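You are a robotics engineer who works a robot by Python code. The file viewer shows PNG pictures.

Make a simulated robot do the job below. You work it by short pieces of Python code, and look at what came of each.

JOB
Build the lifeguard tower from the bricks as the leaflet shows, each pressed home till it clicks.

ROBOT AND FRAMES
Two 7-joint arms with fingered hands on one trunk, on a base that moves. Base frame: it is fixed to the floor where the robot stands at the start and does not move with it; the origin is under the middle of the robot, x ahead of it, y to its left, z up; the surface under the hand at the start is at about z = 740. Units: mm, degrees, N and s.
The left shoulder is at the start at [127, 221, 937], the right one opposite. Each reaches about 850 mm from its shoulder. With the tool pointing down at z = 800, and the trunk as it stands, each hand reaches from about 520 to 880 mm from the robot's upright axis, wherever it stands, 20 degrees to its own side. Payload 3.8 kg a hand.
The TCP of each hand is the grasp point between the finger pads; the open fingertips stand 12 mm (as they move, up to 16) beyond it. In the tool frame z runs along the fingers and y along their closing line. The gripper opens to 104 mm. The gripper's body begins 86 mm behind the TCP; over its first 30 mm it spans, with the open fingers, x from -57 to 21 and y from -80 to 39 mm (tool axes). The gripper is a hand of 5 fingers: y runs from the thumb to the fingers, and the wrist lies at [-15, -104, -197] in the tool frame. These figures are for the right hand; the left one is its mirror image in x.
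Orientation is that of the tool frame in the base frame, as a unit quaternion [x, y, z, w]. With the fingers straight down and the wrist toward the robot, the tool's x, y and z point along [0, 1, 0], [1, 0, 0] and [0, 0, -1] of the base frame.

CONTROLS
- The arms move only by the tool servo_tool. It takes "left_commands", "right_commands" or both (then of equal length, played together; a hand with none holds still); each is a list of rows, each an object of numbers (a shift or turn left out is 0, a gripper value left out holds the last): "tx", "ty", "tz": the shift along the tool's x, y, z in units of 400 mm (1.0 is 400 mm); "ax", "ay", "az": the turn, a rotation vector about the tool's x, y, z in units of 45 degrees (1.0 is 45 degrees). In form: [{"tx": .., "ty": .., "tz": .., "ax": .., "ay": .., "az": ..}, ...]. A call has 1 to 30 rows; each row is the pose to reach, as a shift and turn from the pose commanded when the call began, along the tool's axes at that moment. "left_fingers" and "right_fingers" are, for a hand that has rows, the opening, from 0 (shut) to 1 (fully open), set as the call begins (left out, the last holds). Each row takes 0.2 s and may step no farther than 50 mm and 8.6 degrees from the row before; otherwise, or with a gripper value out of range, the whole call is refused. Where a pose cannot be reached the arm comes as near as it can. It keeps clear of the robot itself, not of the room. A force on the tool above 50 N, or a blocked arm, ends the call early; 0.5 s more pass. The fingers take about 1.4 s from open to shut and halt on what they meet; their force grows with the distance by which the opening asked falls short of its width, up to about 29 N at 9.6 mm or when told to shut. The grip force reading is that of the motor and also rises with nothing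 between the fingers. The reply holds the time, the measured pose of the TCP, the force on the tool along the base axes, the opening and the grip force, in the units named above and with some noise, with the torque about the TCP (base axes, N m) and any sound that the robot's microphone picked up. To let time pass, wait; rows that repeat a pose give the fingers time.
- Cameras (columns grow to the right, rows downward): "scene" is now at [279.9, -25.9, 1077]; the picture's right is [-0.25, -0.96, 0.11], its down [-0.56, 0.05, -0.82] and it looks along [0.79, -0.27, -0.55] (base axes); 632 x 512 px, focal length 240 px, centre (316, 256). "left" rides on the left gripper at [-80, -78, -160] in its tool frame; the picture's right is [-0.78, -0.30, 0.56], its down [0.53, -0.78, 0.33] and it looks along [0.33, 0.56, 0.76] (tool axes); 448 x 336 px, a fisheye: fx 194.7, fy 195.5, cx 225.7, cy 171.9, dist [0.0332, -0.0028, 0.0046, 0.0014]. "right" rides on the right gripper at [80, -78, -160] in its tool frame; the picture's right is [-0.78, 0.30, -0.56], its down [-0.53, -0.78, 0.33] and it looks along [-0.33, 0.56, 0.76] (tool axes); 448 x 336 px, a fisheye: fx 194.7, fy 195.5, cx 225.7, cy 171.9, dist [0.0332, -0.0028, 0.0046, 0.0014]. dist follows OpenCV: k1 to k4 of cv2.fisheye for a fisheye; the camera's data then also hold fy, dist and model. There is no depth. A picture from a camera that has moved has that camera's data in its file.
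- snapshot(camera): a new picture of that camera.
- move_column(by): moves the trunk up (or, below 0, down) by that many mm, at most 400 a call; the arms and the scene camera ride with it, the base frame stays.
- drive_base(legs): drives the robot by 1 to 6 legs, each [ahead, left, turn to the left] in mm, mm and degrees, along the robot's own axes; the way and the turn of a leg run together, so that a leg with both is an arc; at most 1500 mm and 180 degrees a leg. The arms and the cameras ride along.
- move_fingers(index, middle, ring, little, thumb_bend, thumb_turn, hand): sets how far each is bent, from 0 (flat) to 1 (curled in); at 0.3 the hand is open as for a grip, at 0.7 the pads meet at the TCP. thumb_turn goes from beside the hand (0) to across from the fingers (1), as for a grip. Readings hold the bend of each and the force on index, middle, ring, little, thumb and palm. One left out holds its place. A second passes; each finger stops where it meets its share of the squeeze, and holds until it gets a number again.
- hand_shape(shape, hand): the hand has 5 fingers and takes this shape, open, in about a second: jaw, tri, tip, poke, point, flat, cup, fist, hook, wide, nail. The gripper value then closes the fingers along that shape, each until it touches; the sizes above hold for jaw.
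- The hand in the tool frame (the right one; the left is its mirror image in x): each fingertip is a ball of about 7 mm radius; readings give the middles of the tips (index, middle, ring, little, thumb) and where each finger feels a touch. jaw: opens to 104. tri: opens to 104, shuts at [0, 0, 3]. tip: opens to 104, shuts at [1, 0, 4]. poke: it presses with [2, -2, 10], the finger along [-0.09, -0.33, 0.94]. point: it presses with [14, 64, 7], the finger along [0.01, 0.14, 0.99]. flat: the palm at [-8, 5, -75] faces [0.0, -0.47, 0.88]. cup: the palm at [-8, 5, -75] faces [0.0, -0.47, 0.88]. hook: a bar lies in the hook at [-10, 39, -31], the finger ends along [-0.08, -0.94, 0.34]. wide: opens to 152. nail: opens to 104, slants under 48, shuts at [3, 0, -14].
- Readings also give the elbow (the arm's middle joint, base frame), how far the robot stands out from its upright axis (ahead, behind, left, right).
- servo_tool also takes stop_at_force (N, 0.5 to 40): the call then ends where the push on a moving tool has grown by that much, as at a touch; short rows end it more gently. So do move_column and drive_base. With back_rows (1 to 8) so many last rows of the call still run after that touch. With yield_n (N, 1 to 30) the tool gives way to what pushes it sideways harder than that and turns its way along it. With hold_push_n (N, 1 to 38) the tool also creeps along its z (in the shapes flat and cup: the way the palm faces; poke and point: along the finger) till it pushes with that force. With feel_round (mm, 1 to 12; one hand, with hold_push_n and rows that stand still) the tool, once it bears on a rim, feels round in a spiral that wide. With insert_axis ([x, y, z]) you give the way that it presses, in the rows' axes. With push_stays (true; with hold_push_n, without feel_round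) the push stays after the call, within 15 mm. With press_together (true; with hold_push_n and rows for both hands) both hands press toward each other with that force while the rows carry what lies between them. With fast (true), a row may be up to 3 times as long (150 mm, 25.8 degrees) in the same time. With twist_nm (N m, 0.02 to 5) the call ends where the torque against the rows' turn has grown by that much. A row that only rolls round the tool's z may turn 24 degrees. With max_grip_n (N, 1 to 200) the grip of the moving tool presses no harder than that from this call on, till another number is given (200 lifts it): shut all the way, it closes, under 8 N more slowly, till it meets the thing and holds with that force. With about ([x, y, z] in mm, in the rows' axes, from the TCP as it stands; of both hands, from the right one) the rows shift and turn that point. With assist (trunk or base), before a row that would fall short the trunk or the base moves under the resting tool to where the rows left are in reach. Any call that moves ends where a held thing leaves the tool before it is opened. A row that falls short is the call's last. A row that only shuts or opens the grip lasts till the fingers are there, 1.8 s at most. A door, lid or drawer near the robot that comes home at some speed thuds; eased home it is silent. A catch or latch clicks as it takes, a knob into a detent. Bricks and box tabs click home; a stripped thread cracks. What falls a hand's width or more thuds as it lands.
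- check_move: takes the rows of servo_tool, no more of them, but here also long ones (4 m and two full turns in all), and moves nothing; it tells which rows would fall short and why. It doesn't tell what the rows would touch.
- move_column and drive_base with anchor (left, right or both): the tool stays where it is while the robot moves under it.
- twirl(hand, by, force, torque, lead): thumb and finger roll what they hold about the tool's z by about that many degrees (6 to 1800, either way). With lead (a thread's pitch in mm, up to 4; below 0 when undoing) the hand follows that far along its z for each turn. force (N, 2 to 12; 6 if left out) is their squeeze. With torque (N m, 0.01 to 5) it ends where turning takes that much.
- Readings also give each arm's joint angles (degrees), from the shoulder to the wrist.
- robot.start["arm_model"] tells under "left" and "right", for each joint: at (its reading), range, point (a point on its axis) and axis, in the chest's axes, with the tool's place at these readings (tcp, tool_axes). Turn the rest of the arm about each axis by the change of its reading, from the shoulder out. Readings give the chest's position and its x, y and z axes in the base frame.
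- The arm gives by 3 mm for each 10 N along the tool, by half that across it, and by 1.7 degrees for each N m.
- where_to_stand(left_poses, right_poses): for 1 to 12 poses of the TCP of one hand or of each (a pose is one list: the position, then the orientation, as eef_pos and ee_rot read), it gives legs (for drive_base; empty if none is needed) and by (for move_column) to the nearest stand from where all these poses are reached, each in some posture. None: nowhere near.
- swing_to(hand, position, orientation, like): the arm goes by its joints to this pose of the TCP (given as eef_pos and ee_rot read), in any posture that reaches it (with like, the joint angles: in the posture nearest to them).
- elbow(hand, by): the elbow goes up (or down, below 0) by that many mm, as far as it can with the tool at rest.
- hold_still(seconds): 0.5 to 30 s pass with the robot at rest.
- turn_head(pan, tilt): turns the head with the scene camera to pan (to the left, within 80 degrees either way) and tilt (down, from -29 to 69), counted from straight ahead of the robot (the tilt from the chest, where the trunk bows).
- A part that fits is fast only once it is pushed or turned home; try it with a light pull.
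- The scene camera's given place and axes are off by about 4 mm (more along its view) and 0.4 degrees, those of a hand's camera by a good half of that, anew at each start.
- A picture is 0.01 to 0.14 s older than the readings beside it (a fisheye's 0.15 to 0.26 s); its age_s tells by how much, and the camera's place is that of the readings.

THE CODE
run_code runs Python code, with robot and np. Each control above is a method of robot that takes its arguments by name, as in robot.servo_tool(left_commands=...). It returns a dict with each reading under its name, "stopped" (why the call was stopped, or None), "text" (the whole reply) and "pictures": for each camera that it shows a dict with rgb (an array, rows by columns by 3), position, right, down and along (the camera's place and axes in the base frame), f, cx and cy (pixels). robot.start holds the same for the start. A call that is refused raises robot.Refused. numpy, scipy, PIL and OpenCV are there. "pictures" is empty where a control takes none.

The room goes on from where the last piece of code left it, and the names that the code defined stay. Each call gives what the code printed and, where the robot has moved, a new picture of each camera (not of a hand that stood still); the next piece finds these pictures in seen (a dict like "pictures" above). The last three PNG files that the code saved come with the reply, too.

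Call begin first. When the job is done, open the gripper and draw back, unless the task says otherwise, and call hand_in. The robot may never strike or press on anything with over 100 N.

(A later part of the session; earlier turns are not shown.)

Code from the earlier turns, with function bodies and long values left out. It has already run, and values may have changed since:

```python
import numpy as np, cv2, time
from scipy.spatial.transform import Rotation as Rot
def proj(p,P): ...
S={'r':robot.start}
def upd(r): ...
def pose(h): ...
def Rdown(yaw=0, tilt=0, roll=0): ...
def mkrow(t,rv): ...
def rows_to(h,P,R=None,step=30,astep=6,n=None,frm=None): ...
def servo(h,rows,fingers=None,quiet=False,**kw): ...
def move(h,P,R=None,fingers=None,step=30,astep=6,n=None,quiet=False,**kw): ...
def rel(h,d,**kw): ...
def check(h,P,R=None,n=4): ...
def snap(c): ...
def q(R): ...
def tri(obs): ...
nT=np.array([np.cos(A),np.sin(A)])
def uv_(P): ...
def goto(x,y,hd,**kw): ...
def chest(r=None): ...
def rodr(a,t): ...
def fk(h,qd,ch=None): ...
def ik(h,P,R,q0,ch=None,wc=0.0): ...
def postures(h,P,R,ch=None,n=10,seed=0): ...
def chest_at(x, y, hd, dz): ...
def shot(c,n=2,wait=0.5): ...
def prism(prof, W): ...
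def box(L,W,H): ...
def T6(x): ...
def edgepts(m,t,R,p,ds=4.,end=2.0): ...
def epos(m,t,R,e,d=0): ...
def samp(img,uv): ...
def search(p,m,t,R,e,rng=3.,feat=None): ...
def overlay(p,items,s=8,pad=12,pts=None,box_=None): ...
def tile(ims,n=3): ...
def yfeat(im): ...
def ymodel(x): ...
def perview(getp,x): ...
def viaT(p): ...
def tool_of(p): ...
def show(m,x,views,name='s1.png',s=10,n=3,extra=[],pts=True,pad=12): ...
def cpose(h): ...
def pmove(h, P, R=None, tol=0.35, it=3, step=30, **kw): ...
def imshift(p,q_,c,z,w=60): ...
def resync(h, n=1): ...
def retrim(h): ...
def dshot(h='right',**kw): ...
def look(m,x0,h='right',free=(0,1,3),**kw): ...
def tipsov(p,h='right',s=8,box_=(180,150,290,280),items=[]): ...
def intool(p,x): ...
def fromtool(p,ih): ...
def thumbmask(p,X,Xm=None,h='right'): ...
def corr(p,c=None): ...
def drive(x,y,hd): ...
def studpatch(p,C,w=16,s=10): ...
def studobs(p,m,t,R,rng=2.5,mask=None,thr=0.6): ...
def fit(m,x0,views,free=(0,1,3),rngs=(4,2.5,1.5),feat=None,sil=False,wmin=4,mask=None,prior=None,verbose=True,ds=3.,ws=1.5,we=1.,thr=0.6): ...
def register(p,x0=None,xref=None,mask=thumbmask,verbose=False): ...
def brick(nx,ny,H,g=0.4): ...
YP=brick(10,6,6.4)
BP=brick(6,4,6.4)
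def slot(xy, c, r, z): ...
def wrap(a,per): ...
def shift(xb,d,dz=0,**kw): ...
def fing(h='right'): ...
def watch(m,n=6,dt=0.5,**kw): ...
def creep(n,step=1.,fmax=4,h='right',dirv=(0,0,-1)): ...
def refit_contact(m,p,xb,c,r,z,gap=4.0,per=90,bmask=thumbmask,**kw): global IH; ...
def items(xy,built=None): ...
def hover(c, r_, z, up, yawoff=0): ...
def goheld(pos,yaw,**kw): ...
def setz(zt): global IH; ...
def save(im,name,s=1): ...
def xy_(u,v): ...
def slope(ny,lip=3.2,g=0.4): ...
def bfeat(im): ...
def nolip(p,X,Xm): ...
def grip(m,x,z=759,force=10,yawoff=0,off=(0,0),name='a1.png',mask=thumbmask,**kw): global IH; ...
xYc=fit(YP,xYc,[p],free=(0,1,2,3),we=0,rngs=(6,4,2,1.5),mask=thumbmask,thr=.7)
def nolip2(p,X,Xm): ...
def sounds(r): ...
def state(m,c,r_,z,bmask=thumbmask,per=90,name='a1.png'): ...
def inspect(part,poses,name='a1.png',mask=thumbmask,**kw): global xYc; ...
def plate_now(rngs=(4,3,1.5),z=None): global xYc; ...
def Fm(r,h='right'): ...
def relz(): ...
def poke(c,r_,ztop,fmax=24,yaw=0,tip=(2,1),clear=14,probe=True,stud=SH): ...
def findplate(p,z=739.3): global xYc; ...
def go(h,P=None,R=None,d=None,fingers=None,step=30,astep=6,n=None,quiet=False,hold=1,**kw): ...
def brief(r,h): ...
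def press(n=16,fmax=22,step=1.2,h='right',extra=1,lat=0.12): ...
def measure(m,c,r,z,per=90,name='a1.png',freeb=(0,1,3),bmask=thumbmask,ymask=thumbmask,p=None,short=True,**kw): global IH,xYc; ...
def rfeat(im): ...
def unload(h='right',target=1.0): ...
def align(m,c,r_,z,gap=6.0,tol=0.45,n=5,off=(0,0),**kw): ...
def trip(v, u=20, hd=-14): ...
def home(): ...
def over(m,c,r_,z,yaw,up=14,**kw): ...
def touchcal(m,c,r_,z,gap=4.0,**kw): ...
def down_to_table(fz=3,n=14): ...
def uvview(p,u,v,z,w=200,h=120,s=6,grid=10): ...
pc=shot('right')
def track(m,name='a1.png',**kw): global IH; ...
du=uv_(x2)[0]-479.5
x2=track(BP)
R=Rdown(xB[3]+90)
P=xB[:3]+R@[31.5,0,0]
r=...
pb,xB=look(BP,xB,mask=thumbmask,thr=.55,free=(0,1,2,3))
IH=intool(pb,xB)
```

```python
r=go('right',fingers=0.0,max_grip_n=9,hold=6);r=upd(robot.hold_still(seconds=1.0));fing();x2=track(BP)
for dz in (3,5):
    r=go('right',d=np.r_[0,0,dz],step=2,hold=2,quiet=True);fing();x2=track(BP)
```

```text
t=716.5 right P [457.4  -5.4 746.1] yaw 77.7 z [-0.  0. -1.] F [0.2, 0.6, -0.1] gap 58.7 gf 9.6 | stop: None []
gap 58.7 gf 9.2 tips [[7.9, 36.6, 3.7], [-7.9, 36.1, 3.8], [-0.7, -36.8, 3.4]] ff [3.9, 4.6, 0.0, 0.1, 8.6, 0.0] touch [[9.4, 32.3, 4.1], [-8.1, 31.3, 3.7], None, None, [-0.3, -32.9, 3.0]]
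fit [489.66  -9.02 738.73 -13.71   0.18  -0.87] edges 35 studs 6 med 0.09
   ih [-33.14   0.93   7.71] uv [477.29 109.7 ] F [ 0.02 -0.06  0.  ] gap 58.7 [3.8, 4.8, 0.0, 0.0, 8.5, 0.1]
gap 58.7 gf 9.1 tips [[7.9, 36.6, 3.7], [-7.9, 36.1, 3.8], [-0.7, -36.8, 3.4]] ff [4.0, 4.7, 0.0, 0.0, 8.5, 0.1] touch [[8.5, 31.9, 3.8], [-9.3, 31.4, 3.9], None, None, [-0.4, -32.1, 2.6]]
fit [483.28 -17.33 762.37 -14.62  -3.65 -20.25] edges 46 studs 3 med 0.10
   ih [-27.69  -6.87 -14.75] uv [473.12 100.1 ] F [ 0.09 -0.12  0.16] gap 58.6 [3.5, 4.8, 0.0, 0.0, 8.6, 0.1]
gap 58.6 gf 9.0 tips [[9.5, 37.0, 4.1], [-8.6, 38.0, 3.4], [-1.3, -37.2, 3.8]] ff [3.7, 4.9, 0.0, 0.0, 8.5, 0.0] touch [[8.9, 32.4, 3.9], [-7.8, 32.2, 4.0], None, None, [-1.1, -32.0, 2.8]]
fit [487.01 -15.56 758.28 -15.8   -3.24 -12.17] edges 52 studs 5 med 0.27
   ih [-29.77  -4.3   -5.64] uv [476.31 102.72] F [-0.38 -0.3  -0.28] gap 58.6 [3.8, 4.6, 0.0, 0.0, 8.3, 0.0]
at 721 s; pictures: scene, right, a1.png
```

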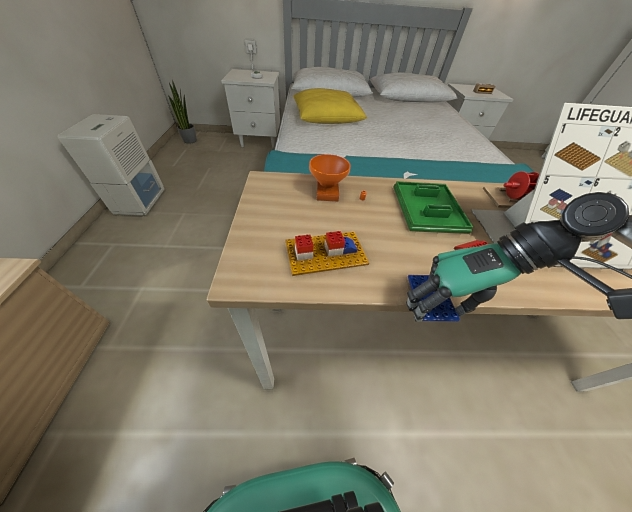

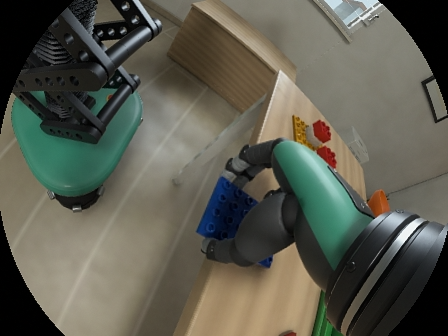

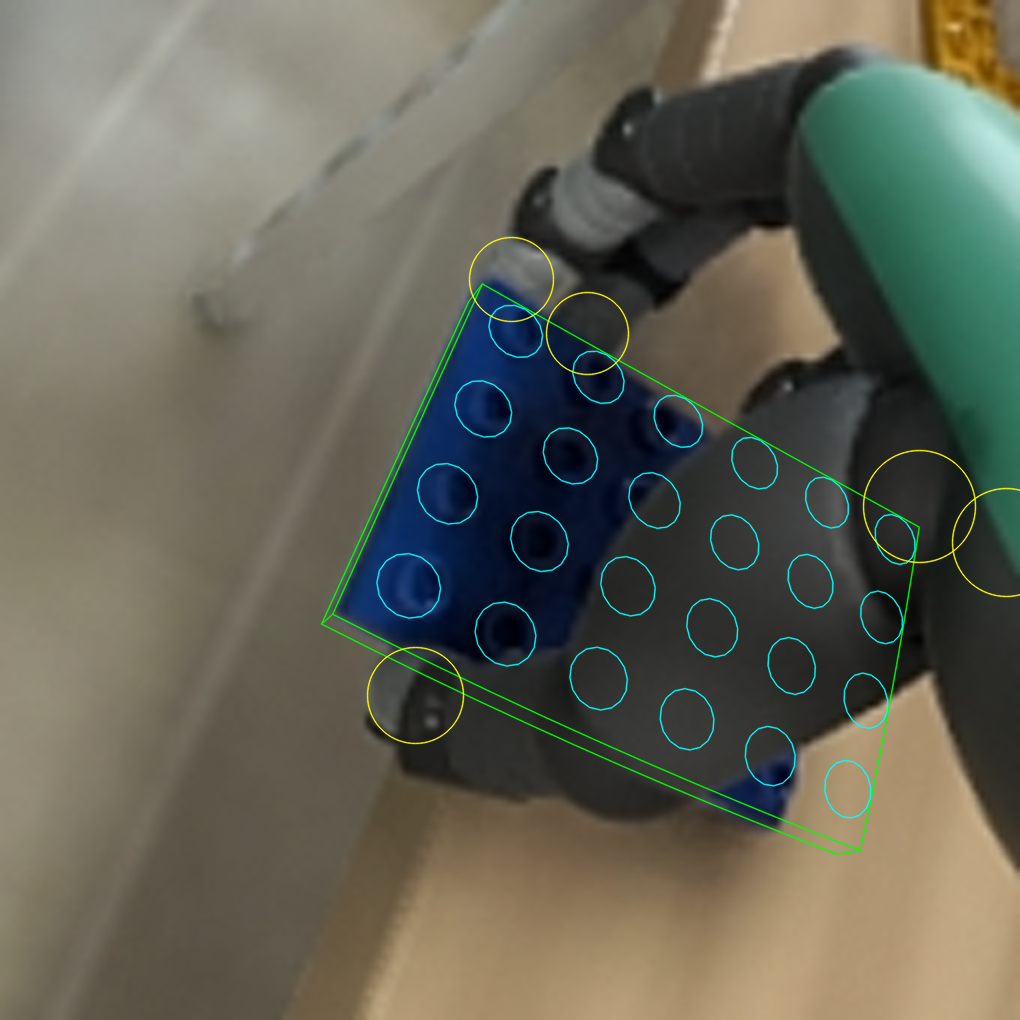

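```python
def handimg(p):
    raw=p.get('raw',p)
    if 'hm' not in raw:
        im=cv2.GaussianBlur(raw['rgb'],(0,0),0.8).astype(int); R_,G_,B_=im[...,0],im[...,1],im[...,2]
        g=((np.abs(R_-G_)<9)&(np.abs(G_-B_)<11)&(im.max(2)<105)).astype(np.uint8)
        zone=np.zeros_like(g); cv2.fillPoly(zone,[np.array([(285,180),(262,190),(240,203),(228,222),(200,218),(192,270),(245,272),(300,250),(330,336),(448,336),(448,130),(275,130)])],1)
        g=cv2.morphologyEx(g&zone,cv2.MORPH_OPEN,np.ones((5,5),np.uint8)); n,lab=cv2.connectedComponents(g); m=(lab==lab[230,268]).astype(np.uint8) if lab[230,268] else g*0
        cv2.fillPoly(m,[np.array([(272,145),(290,138),(448,200),(448,336),(325,336),(296,240),(255,245),(248,228),(262,204),(278,192)])],1)
        m=cv2.morphologyEx(m,cv2.MORPH_CLOSE,np.ones((5,5),np.uint8))
        Pt,Rt=tool_of(raw); c=proj(corr(raw),Pt+Rt@raw['right_tips'][4])[0]; cv2.circle(m,(int(round(c[0])),int(round(c[1]))),9,1,-1); cv2.line(m,(int(c[0]+4),int(c[1]+3)),(int(c[0]+22),int(c[1]+6)),1,15)
        raw['hm']=cv2.dilate(m,cv2.getStructuringElement(cv2.MORPH_ELLIPSE,(5,5)))
    return raw['hm']
def hmask(p,X,Xm=None):
    uv=np.round(proj(p,X)).astype(int); m=handimg(p); ok=(uv[:,0]>=0)&(uv[:,0]<448)&(uv[:,1]>=0)&(uv[:,1]<336)
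    return ok&(m[np.clip(uv[:,1],0,335),np.clip(uv[:,0],0,447)]==0)
IHB=intool(pb,xB)
def ih6(m,ih,p=None,name='a1.png',feat=None,prior=(.02,.02,.3,.02,.3,.3),**kw):
    p=shot('right') if p is None else p
    x=fit(m,fromtool(p,ih),[p],free=range(6),mask=hmask,thr=.55,rngs=(3,2,1.5),feat=feat,sil=feat is not None,prior=prior,**kw)
    q_=dict(p);q_['rgb']=np.where(handimg(p)[...,None]>0,p['rgb']*[.6,.6,.6]+[0,40,0],p['rgb']).astype(np.uint8)
    save(overlay(q_,[(m,*T6(x))],s=7,pts=fit.D[0][2],pad=20),name); ih=intool(p,x); print('   ih',ih[0]); return ih
IH=ih6(BP,IHB,feat=bfeat)
r=go('right',d=[0,0,15],step=5,hold=2,quiet=True);fing()
IH=ih6(BP,IH,feat=bfeat)
```

```text
fit [492.03 -10.59 743.72 -13.48  -0.37  -0.32] edges 45 studs 7 med 0.27
   ih [-33.73   1.58   8.9 ]
gap 58.6 gf 9.2 tips [[9.5, 37.0, 4.1], [-8.1, 36.2, 3.5], [0.5, -37.1, 2.7]] ff [3.6, 4.5, 0.0, 0.0, 8.3, 0.1] touch [[9.0, 32.7, 3.9], [-7.2, 30.3, 3.5], None, None, [0.5, -32.0, 3.5]]
fit [490.   -11.37 759.87 -13.59  -0.2   -0.67] edges 46 studs 7 med 0.21
   ih [-33.9    1.75   9.05]
at 723 s; pictures: scene, right, a1.png
```

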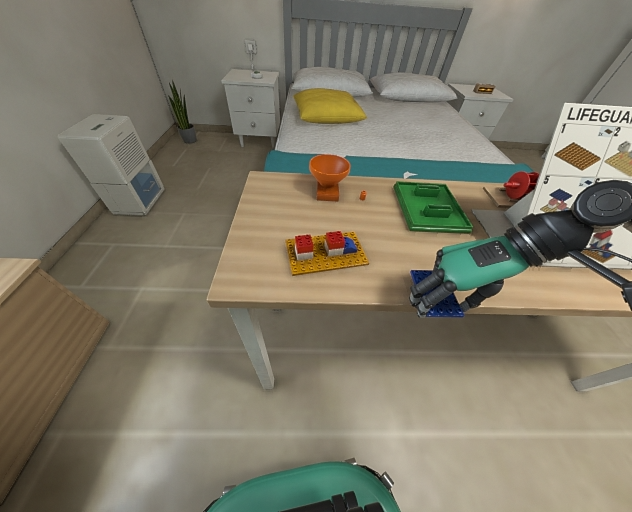

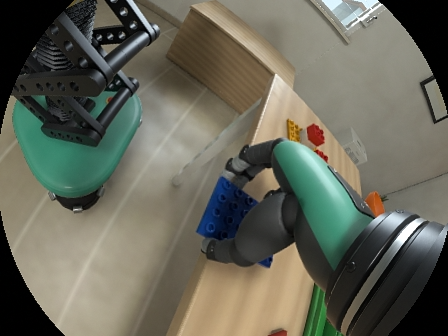

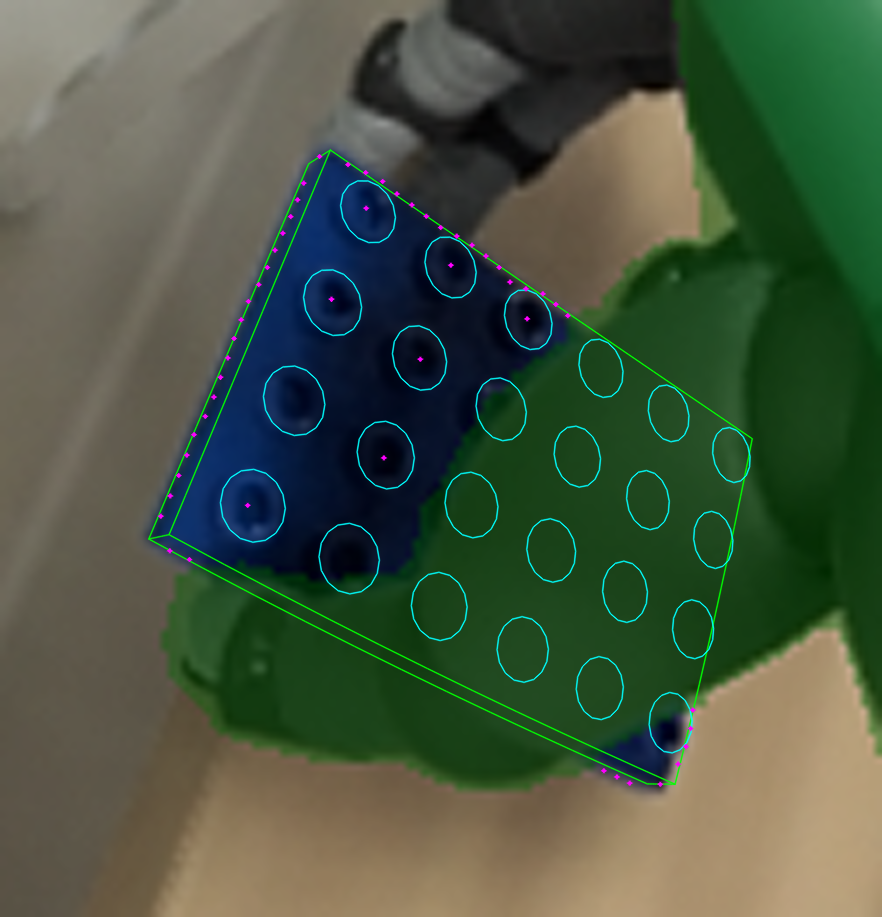

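```python
import inspect as _insp
r=go('right',d=[0,0,30],step=8,quiet=True); fing()
r=go('right',d=[0,0,55],step=14); fing()
IH=ih6(BP,IH,feat=bfeat); print(IH)
```

```text
gap 58.6 gf 9.0 tips [[9.5, 37.0, 4.1], [-8.1, 36.2, 3.5], [0.5, -37.1, 2.7]] ff [3.7, 4.6, 0.0, 0.0, 8.3, 0.0] touch [[8.5, 31.9, 4.0], [-7.9, 31.5, 4.4], None, None, [0.4, -31.6, 2.4]]
t=725.6 right P [457.4  -3.9 853.4] yaw 77.7 z [-0.01  0.   -1.  ] F [0.2, -0.1, 0.1] gap 58.6 gf 8.8 | stop: None []
gap 58.6 gf 8.8 tips [[9.5, 37.0, 4.1], [-8.1, 36.2, 3.5], [0.5, -37.1, 2.7]] ff [3.7, 4.6, 0.1, 0.0, 8.3, 0.0] touch [[9.6, 31.7, 3.5], [-8.5, 31.6, 3.8], None, None, [0.6, -31.7, 3.3]]
fit [491.78 -10.   844.8  -13.68   0.65  -1.27] edges 45 studs 8 med 0.23
   ih [-34.14   2.     9.26]
(array([-34.14,   2.  ,   9.26]), array([[-1.  , -0.03,  0.03],
       [-0.03,  1.  , -0.01],
       [-0.03, -0.01, -1.  ]]))
at 726 s; pictures: scene, right, a1.png
```

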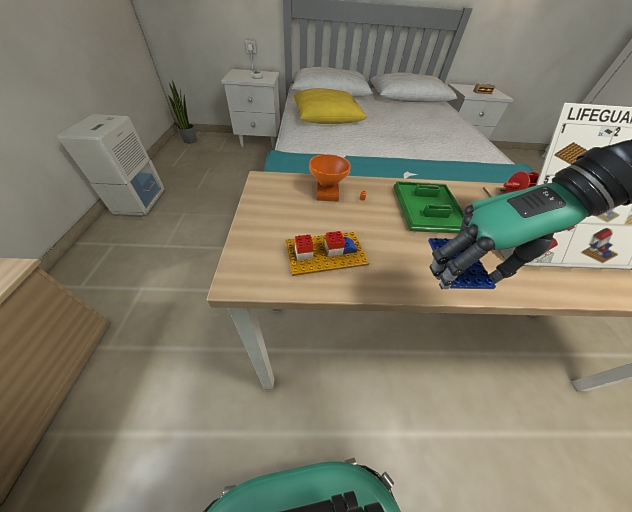

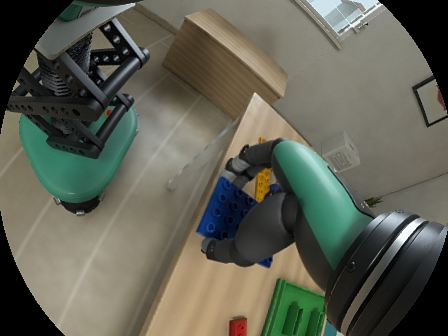

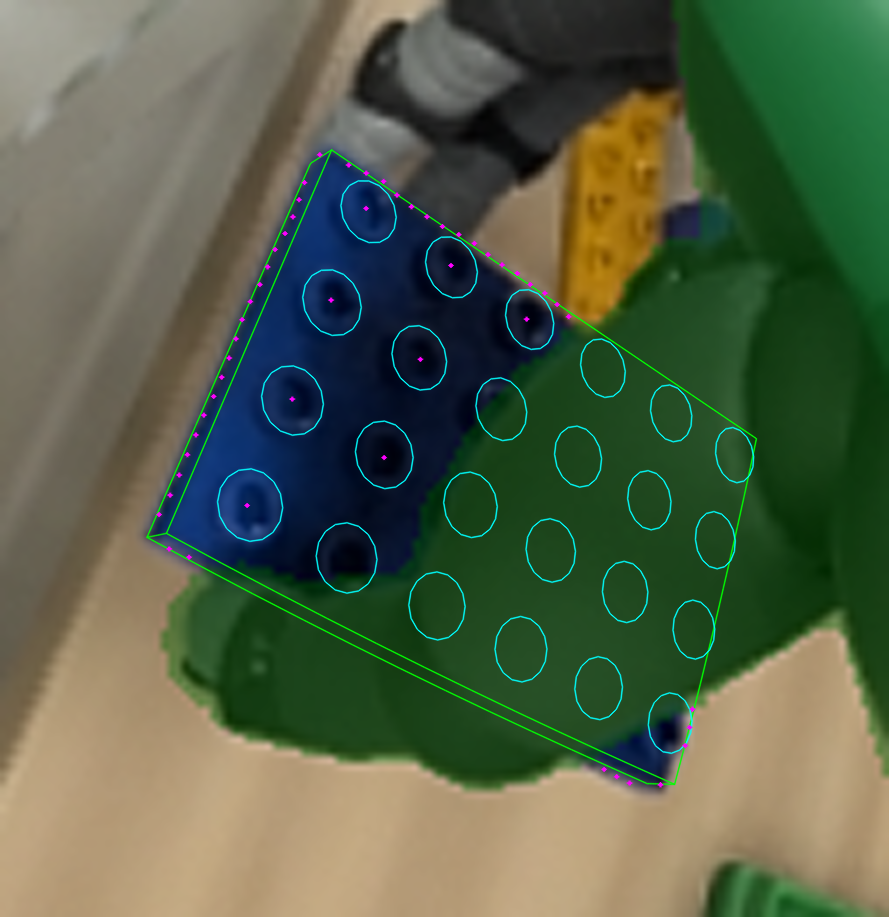

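```python
tg=slot(xYc,3.5,2.5,44.8); print(tg)
Rp=Rot.from_euler('z',tg[3],degrees=True).as_matrix(); R=Rp@IH[1].T; P=np.r_[tg[:2],tg[2]+45]-R@IH[0]; print(P,R)
print(check('right',np.r_[P[:2],853],R)); print(check('right',P-[0,0,45],R))
r=go('right',np.r_[P[:2],853],R,step=20,astep=4); fing()
r=go('right',P,R,step=10); fing()
IH=ih6(BP,IH,feat=bfeat); print(IH)
```

```text
[640.97 163.65 784.64 -91.83]
[639.24 197.52 839.91] [[ 0.01  1.   -0.01]
 [ 1.   -0.01  0.03]
 [ 0.03 -0.01 -1.  ]]
every row is in reach
right fingertips at the last pose, as now bent (base frame): [[678.0, 205.0, 848.0], [677.0, 188.0, 848.0], [636.0, 170.0, 917.0], [635.0, 158.0, 922.0], [604.0, 197.0, 850.0]]
every row is in reach
right fingertips at the last pose, as now bent (base frame): [[679.0, 205.0, 790.0], [677.0, 188.0, 790.0], [637.0, 170.0, 859.0], [636.0, 158.0, 864.0], [604.0, 197.0, 792.0]]
t=730.7 right P [637.  198.5 853. ] yaw -0.2 z [-0.01  0.03 -1.  ] F [0.1, -0.4, 0.1] gap 58.6 gf 9.0 | stop: None []
gap 58.6 gf 9.0 tips [[9.5, 37.0, 4.1], [-8.1, 36.2, 3.5], [0.5, -37.1, 2.7]] ff [3.6, 4.8, 0.0, 0.0, 8.4, 0.1] touch [[9.1, 31.6, 3.4], [-7.3, 31.7, 4.3], None, None, [0.0, -32.5, 2.8]]
t=731.5 right P [637.9 198.2 838.2] yaw 0.0 z [-0.01  0.03 -1.  ] F [0.2, -0.5, 0.5] gap 58.6 gf 8.9 | stop: None []
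gap 58.6 gf 8.9 tips [[9.5, 37.0, 4.1], [-8.1, 36.2, 3.5], [0.5, -37.1, 2.7]] ff [3.7, 4.8, 0.0, 0.0, 8.4, 0.1] touch [[8.7, 31.7, 4.2], [-7.9, 32.1, 3.4], None, None, [-0.2, -32.0, 2.4]]
fit [638.67 166.2  830.5  -91.24  -0.88   0.46] edges 43 studs 8 med 0.10
   ih [-33.31   1.09   8.52]
(array([-33.31,   1.09,   8.52]), array([[-1.  , -0.02,  0.02],
       [-0.02,  1.  ,  0.01],
       [-0.02,  0.01, -1.  ]]))
at 732 s; pictures: scene, right, a1.png
```

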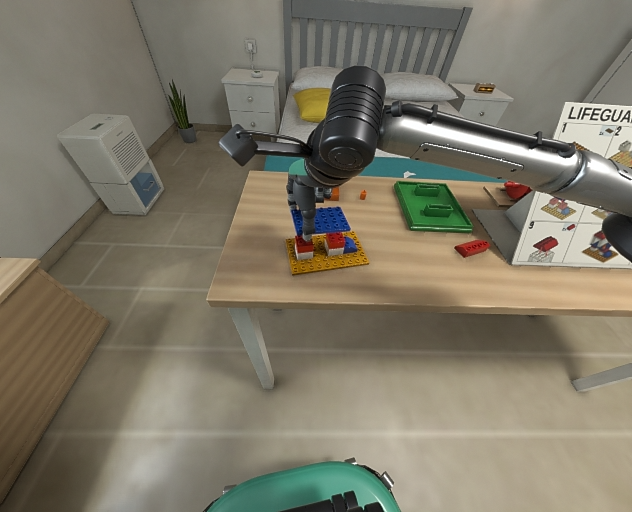

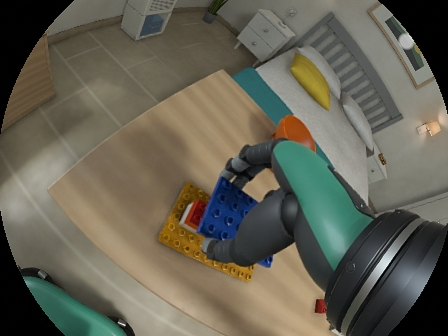

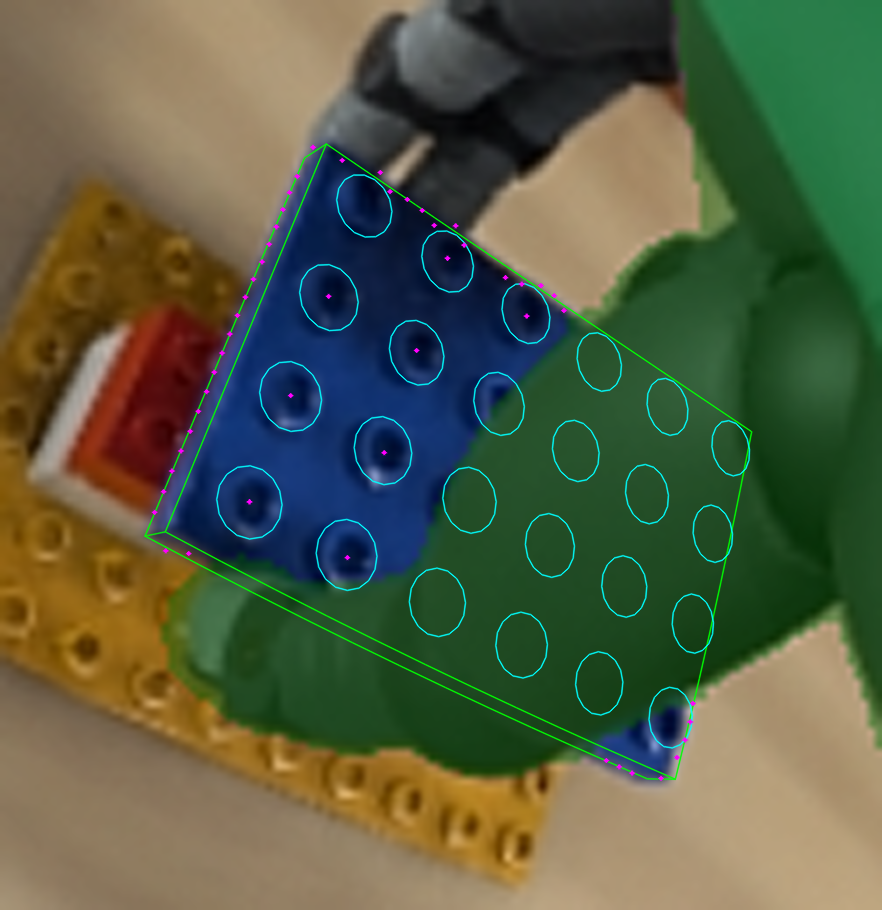

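```python
import cv2
from scipy.spatial import ConvexHull
HELD={'m':BP}
def occl(p,its,grow=2):
    M=np.zeros((336,448),np.uint8)
    for m,t,R in its:
        V=np.vstack([m['V']]+([np.array(m['studs'])] if len(m.get('studs',[])) else []))
        uv=proj(p,V@R.T+t); cv2.fillConvexPoly(M,np.round(cv2.convexHull(uv.astype(np.float32))).astype(np.int32),1)
    return cv2.dilate(M,np.ones((2*grow+1,2*grow+1),np.uint8))
def ymask2(p,X,Xm=None):
    raw=p.get('raw',p) if p.get('corrected') else p
    its=items(xYc)[1:]
    if HELD['m'] is not None: its=its+[(HELD['m'],*T6(fromtool(raw,IH)))]
    M=occl(p,its); uv=np.round(proj(p,X)).astype(int)
    return hmask(p,X)&(M[np.clip(uv[:,1],0,335),np.clip(uv[:,0],0,447)]==0)
IH=(IH[0],IH[1])
r=goheld(tg[:3]+[0,0,15],tg[3],step=8); print(retrim('right'))
p,xb,d=measure(BP,3.5,2.5,44.8,per=180,bmask=hmask,ymask=ymask2); print(xb,d)
```

```text
t=733.2 right P [639.3 196.8 809.1] yaw -0.7 z [ 0.01  0.03 -1.  ] F [0.1, 0.0, -0.4] gap 58.7 gf 9.1 | stop: None []
[-0.76  0.33 -0.1 ]
  plate [641.16 147.02 740.12 -91.81] 9 gap 14.3 studs 9 [ 4.2  -2.3   0.38] | edges 63 [ 4.18 -2.01  1.22] | both 76 [ 4.35 -2.2   0.65] ih [-33.36   0.54   8.52]
[637.31 165.21 799.26 -92.45  -0.01   0.23] [  4.35  -2.2  -14.34   0.65]
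at 734 s; pictures: scene, right, a1.png
```

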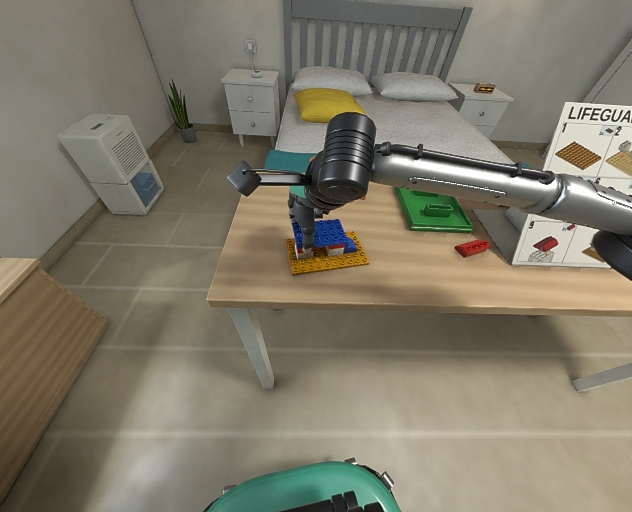

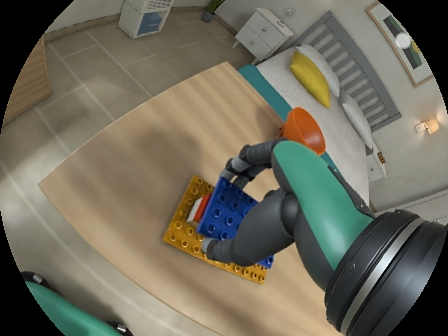

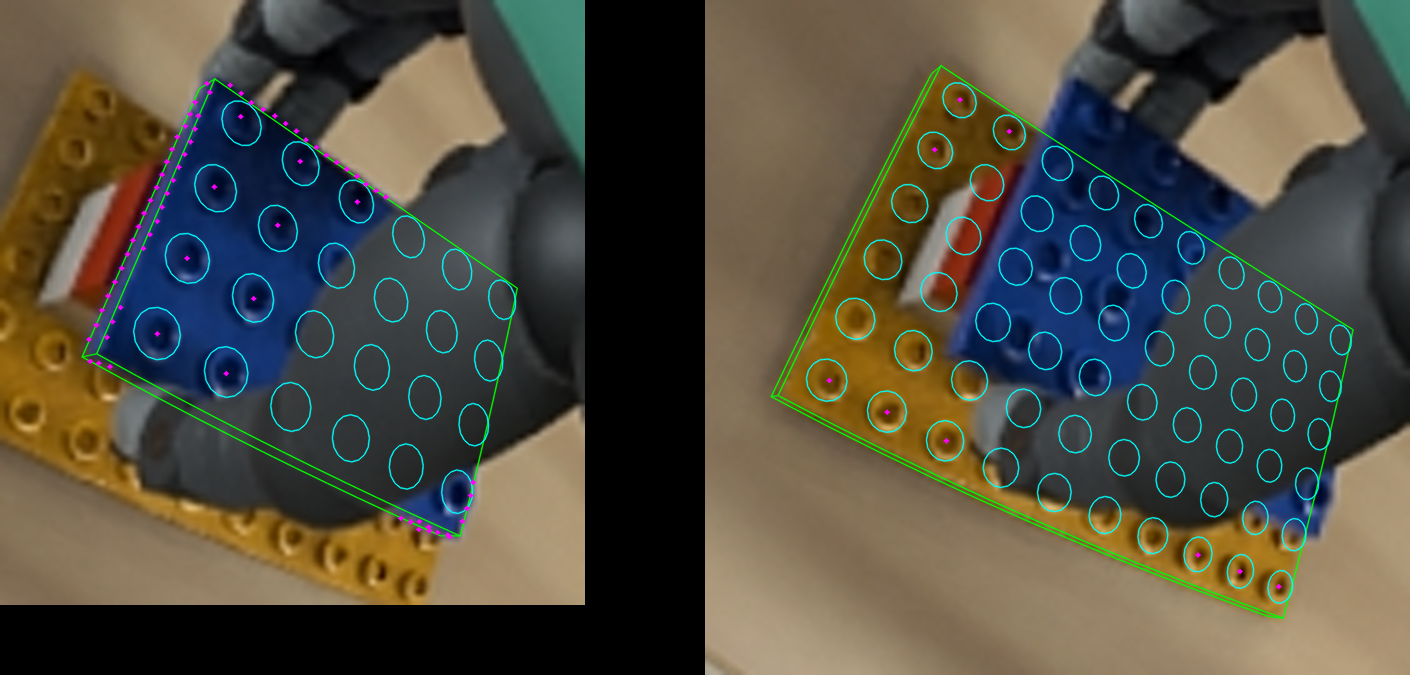

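```python
KB=dict(per=180,bmask=hmask,ymask=ymask2)
shift(xb,d*[.4,.4,0,1],dz=0,quiet=True,step=8)
touchcal(BP,3.5,2.5,44.8,**KB)
```

```text
plate [641.3  145.4  739.72 -91.85] 9 gap 15.1 studs 10 [ 2.43 -2.   -0.14] | edges 63 [ 2.08 -1.79  0.37] | both 73 [ 2.35 -1.97 -0.12] ih [-33.34   0.5    8.52]
  z 799.8 meas 799.0 F [-0.17  0.16 -0.74] M [0.01, -0.03, 0.03] gap 58.7 []
  z 799.0 meas 798.2 F [ 0.3   0.5  -0.01] M [0.01, -0.02, -0.02] gap 58.5 []
  z 798.2 meas 797.7 F [ 0.6  -0.15  0.2 ] M [0.01, 0.04, 0.0] gap 58.0 []
  z 797.4 meas 797.0 F [ 0.28  0.39 -0.05] M [0.0, 0.02, -0.04] gap 58.0 []
  z 796.6 meas 796.8 F [-0.08  0.41  0.15] M [-0.02, 0.0, -0.01] gap 58.0 []
  z 795.8 meas 794.9 F [-0.35  0.    0.11] M [0.01, 0.0, 0.03] gap 58.0 []
  z 795.0 meas 793.7 F [-0.06 -0.02  0.7 ] M [-0.02, -0.04, -0.02] gap 58.0 []
  z 794.2 meas 793.7 F [-0.11  0.07  0.59] M [-0.03, 0.01, 0.02] gap 58.0 []
  z 793.4 meas 793.0 F [-0.12 -0.73  3.4 ] M [-0.03, 0.05, -0.05] gap 57.7 []
  plate [642.22 146.83 739.65 -91.79] 10 gap 0.4 studs 9 [-0.57 -1.58 -1.27] | edges 65 [-0.8  -1.38 -0.59] | both 73 [-0.53 -1.48 -1.08] ih [-34.35   1.54   8.51]
   studs target-held [ 1.32 -3.4  -4.   -0.93] [-32.36  -0.28   4.92]
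   edges target-held [ 1.35 -2.81 -4.   -1.22] [-32.95  -0.31   4.91]
   both target-held [ 1.3  -3.22 -4.   -0.94] [-32.54  -0.26   4.91]
at 743 s; pictures: scene, right, a1.png
```

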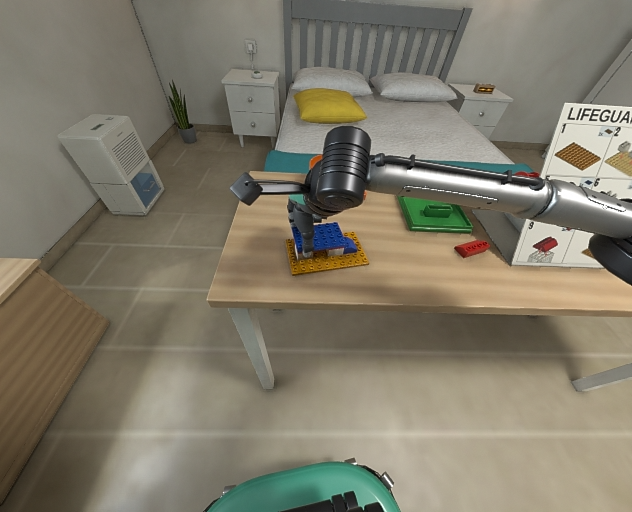

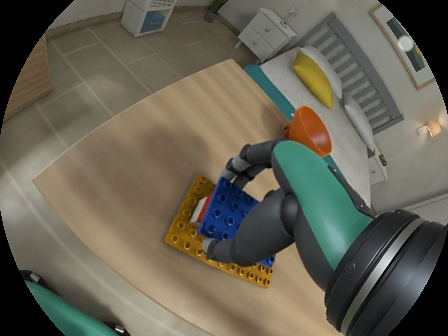

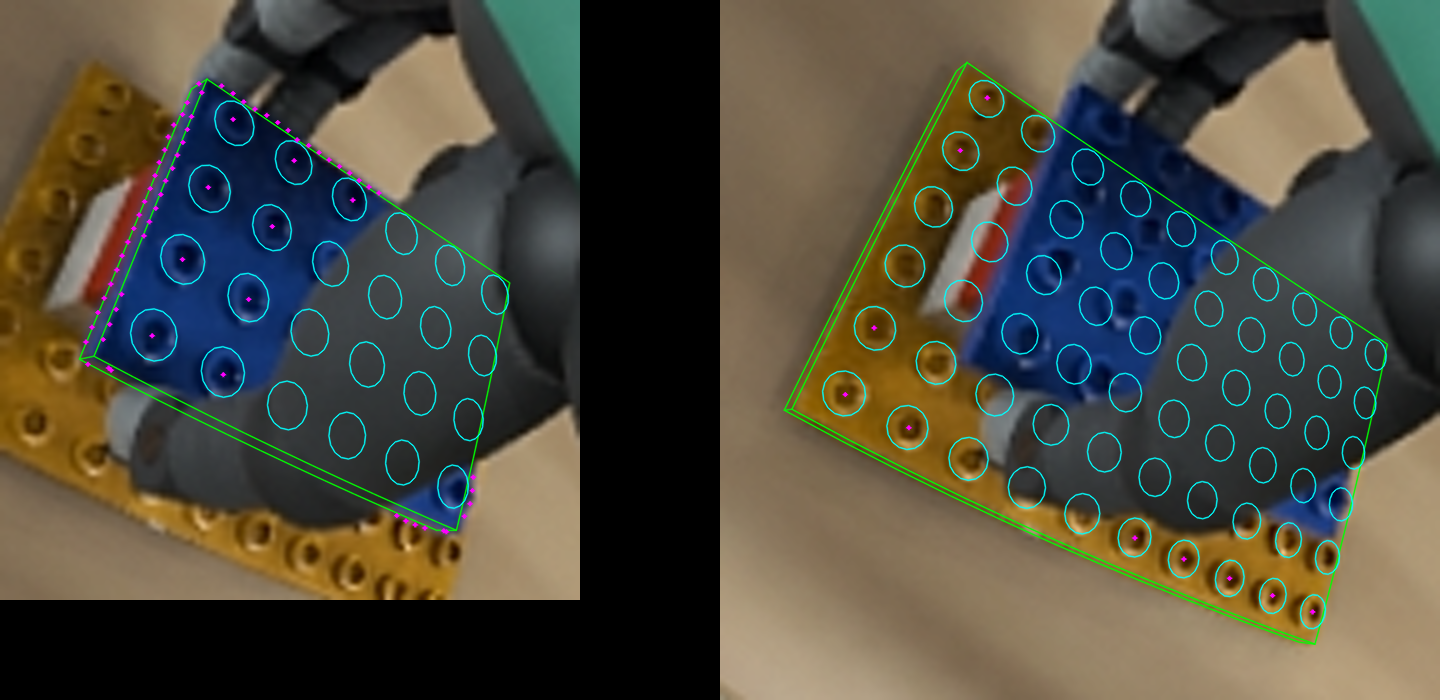

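```python
for i in range(2):
    p=shot('right',n=4)
    x0=np.array(xYc);x0[2]=739.3; xYc=fit(YP,x0,[p],free=(0,1,2,3),we=0,rngs=(4,2,1.5),mask=ymask2,thr=.7); tg=slot(xYc,3.5,2.5,44.8)
    for lab,k in (('studs',dict(we=0)),('edges',dict(ws=0)),('sil',dict(ws=0,sil=True,feat=bfeat)),('both',dict(ws=2.5)),('bothsil',dict(ws=2.5,sil=True,feat=bfeat))):
        x=fit(BP,fromtool(p,IH),[p],free=range(6),mask=hmask,thr=.45,rngs=(2.5,2,1.5),verbose=False,prior=(.02,.02,.05,.02,.05,.05),**k)
        t,R=T6(x); ends=[(t+R@[s*32,0,0]) for s in(-1,1)]
        print(lab,x[:3]-tg[:3],'yaw %.1f'%wrap(x[3]-tg[3],180),x[4:],'ih',intool(p,x)[0],'pillar gaps',[round(e[2]-tg[2],1) for e in ends])
ps=shot('scene',n=4)
save(tile([overlay(p,[(BP,*T6(x))],s=7,pad=15),overlay(ps,[(BP,*T6(x))],s=12,pad=18),overlay(ps,[(BP,*T6(x))][:0]+[(YP,*T6(xYc))],s=9,pad=18)],2),'a1.png')
fing()
```

```text
fit [641.12 147.01 739.92 -91.9    0.     0.  ] edges 0 studs 9 med 0.06
studs [-1.45  4.06  5.39] yaw 1.0 [-0.24  1.53] ih [-31.61  -0.73   5.52] pillar gaps [np.float64(6.2), np.float64(4.5)]
edges [-0.83  2.84  4.12] yaw 1.0 [-0.11  1.63] ih [-32.85  -0.12   6.78] pillar gaps [np.float64(5.0), np.float64(3.2)]
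sil [0.05 2.86 3.95] yaw 0.8 [-1.05  1.66] ih [-32.83   0.77   6.95] pillar gaps [np.float64(4.9), np.float64(3.0)]
both [-0.51  2.69  3.66] yaw 0.8 [0.11 0.93] ih [-33.01   0.2    7.23] pillar gaps [np.float64(4.2), np.float64(3.1)]
bothsil [-0.13  2.71  3.67] yaw 1.2 [0.5  0.71] ih [-32.99   0.58   7.22] pillar gaps [np.float64(4.1), np.float64(3.3)]
fit [640.96 146.88 739.57 -91.85   0.     0.  ] edges 0 studs 9 med 0.03
studs [-1.41  4.27  5.68] yaw 1.0 [-0.47  1.74] ih [-31.53  -0.78   5.58] pillar gaps [np.float64(6.7), np.float64(4.7)]
edges [-1.11  3.23  4.9 ] yaw 1.2 [0.35 1.93] ih [-32.58  -0.5    6.35] pillar gaps [np.float64(6.0), np.float64(3.8)]
sil [0.08 3.15 4.62] yaw 1.0 [-0.53  1.72] ih [-32.67   0.7    6.64] pillar gaps [np.float64(5.6), np.float64(3.7)]
both [-0.5   3.08  4.17] yaw 1.0 [-0.04  1.16] ih [-32.74   0.11   7.08] pillar gaps [np.float64(4.8), np.float64(3.5)]
bothsil [0.11 2.64 3.62] yaw 1.2 [0.3  0.71] ih [-33.19   0.72   7.62] pillar gaps [np.float64(4.0), np.float64(3.2)]
gap 57.7 gf 9.4 tips [[8.4, 36.9, 4.1], [-8.3, 36.2, 3.6], [-0.5, -36.9, 3.0]] ff [3.9, 5.1, 0.0, 0.0, 9.0, 0.1] touch [[8.7, 31.9, 4.2], [-8.7, 31.2, 3.8], None, None, [-0.9, -32.7, 2.3]]
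at 745 s; pictures: scene, a1.png
```

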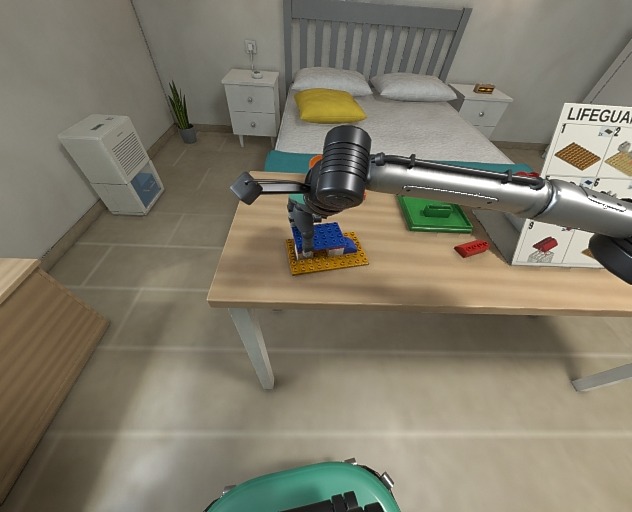

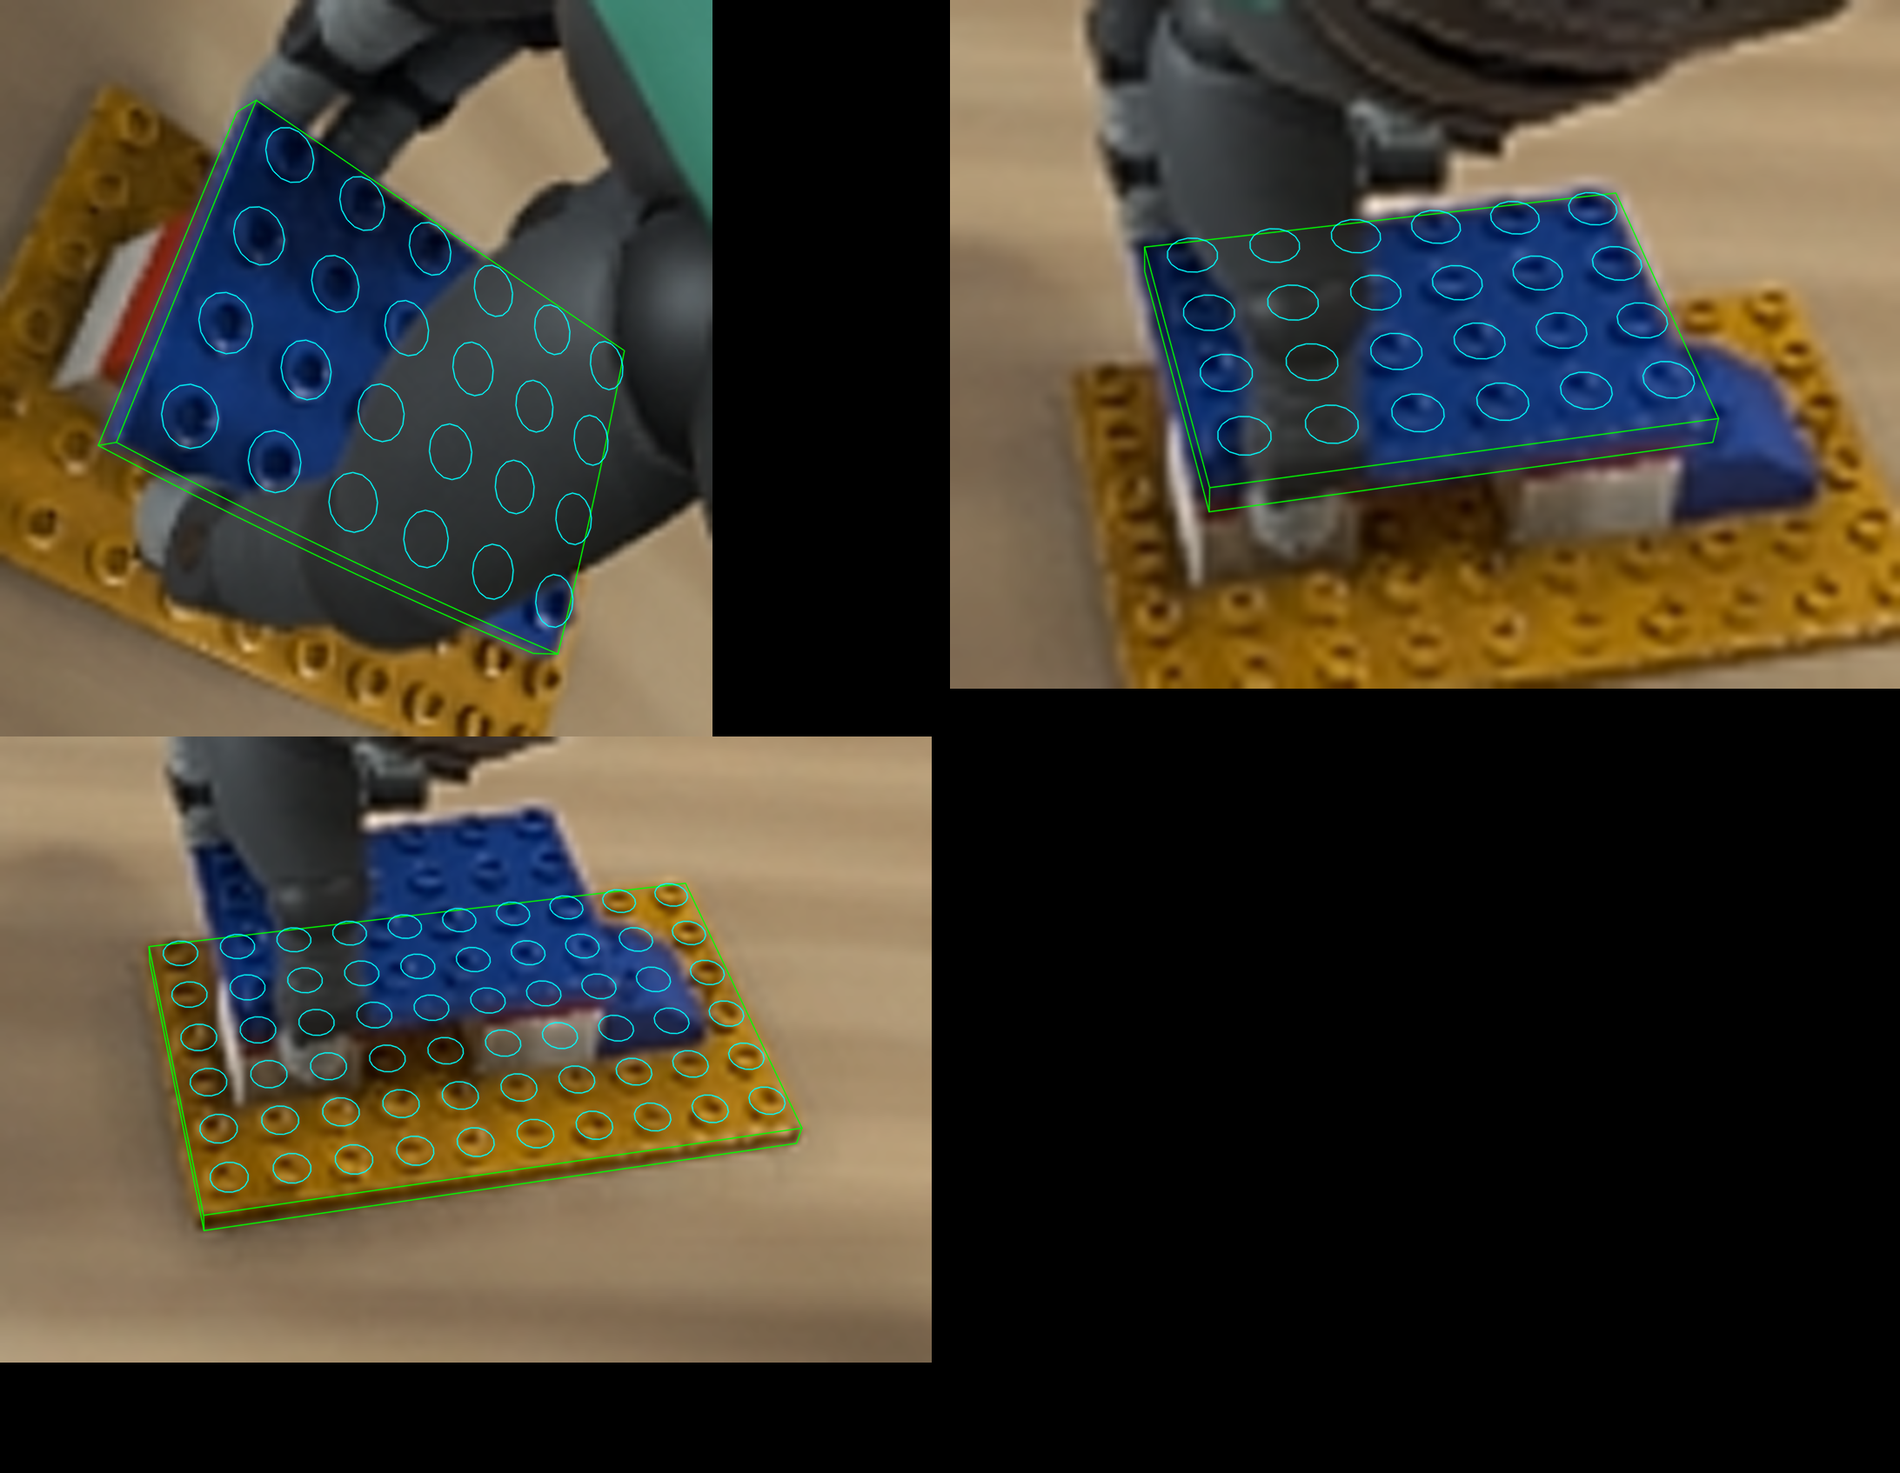

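```python
x=fit(BP,fromtool(p,IH),[p],free=range(6),mask=hmask,thr=.45,rngs=(2.5,2,1.5),ws=4,prior=(.02,.02,1.,.02,.05,.05)); IH=intool(p,x); print(IH, x-np.r_[tg,0,0])
r=go('right',d=[0,0,6],step=3,quiet=True)
IH=ih6(BP,IH,prior=(.02,.02,1.,.02,.1,.1),ws=4); fing()
p,xb,d=measure(BP,3.5,2.5,44.8,**KB); print(xb,d)
```

```text
fit [640.81 166.18 788.84 -90.92  -0.11   1.15] edges 64 studs 8 med 0.14
(array([-32.52,  -0.05,   6.79]), array([[-1.  , -0.02, -0.  ],
       [-0.02,  1.  ,  0.01],
       [ 0.  ,  0.01, -1.  ]])) [-0.67  3.3   4.47  0.94 -0.11  1.15]
fit [640.33 165.38 793.88 -91.84   0.33   2.63] edges 63 studs 8 med 0.14
   ih [-32.46  -0.02   8.69]
gap 57.9 gf 9.0 tips [[9.5, 37.0, 4.5], [-8.3, 36.2, 3.6], [-0.1, -36.7, 3.1]] ff [3.7, 4.7, 0.0, 0.0, 8.3, 0.1] touch [[9.0, 30.8, 4.0], [-9.3, 30.3, 3.5], None, None, [-0.1, -32.9, 3.5]]
  plate [640.76 145.65 739.53 -91.8 ] 10 gap 9.4 studs 9 [ 0.74 -3.91 -0.3 ] | edges 68 [ 0.94 -3.42 -0.04] | both 72 [ 0.85 -3.73 -0.08] ih [-32.47   0.06   8.69]
[640.41 165.37 793.78 -91.72   0.32   2.63] [ 0.85 -3.73 -9.44 -0.08]
at 746 s; pictures: scene, right, a1.png
```

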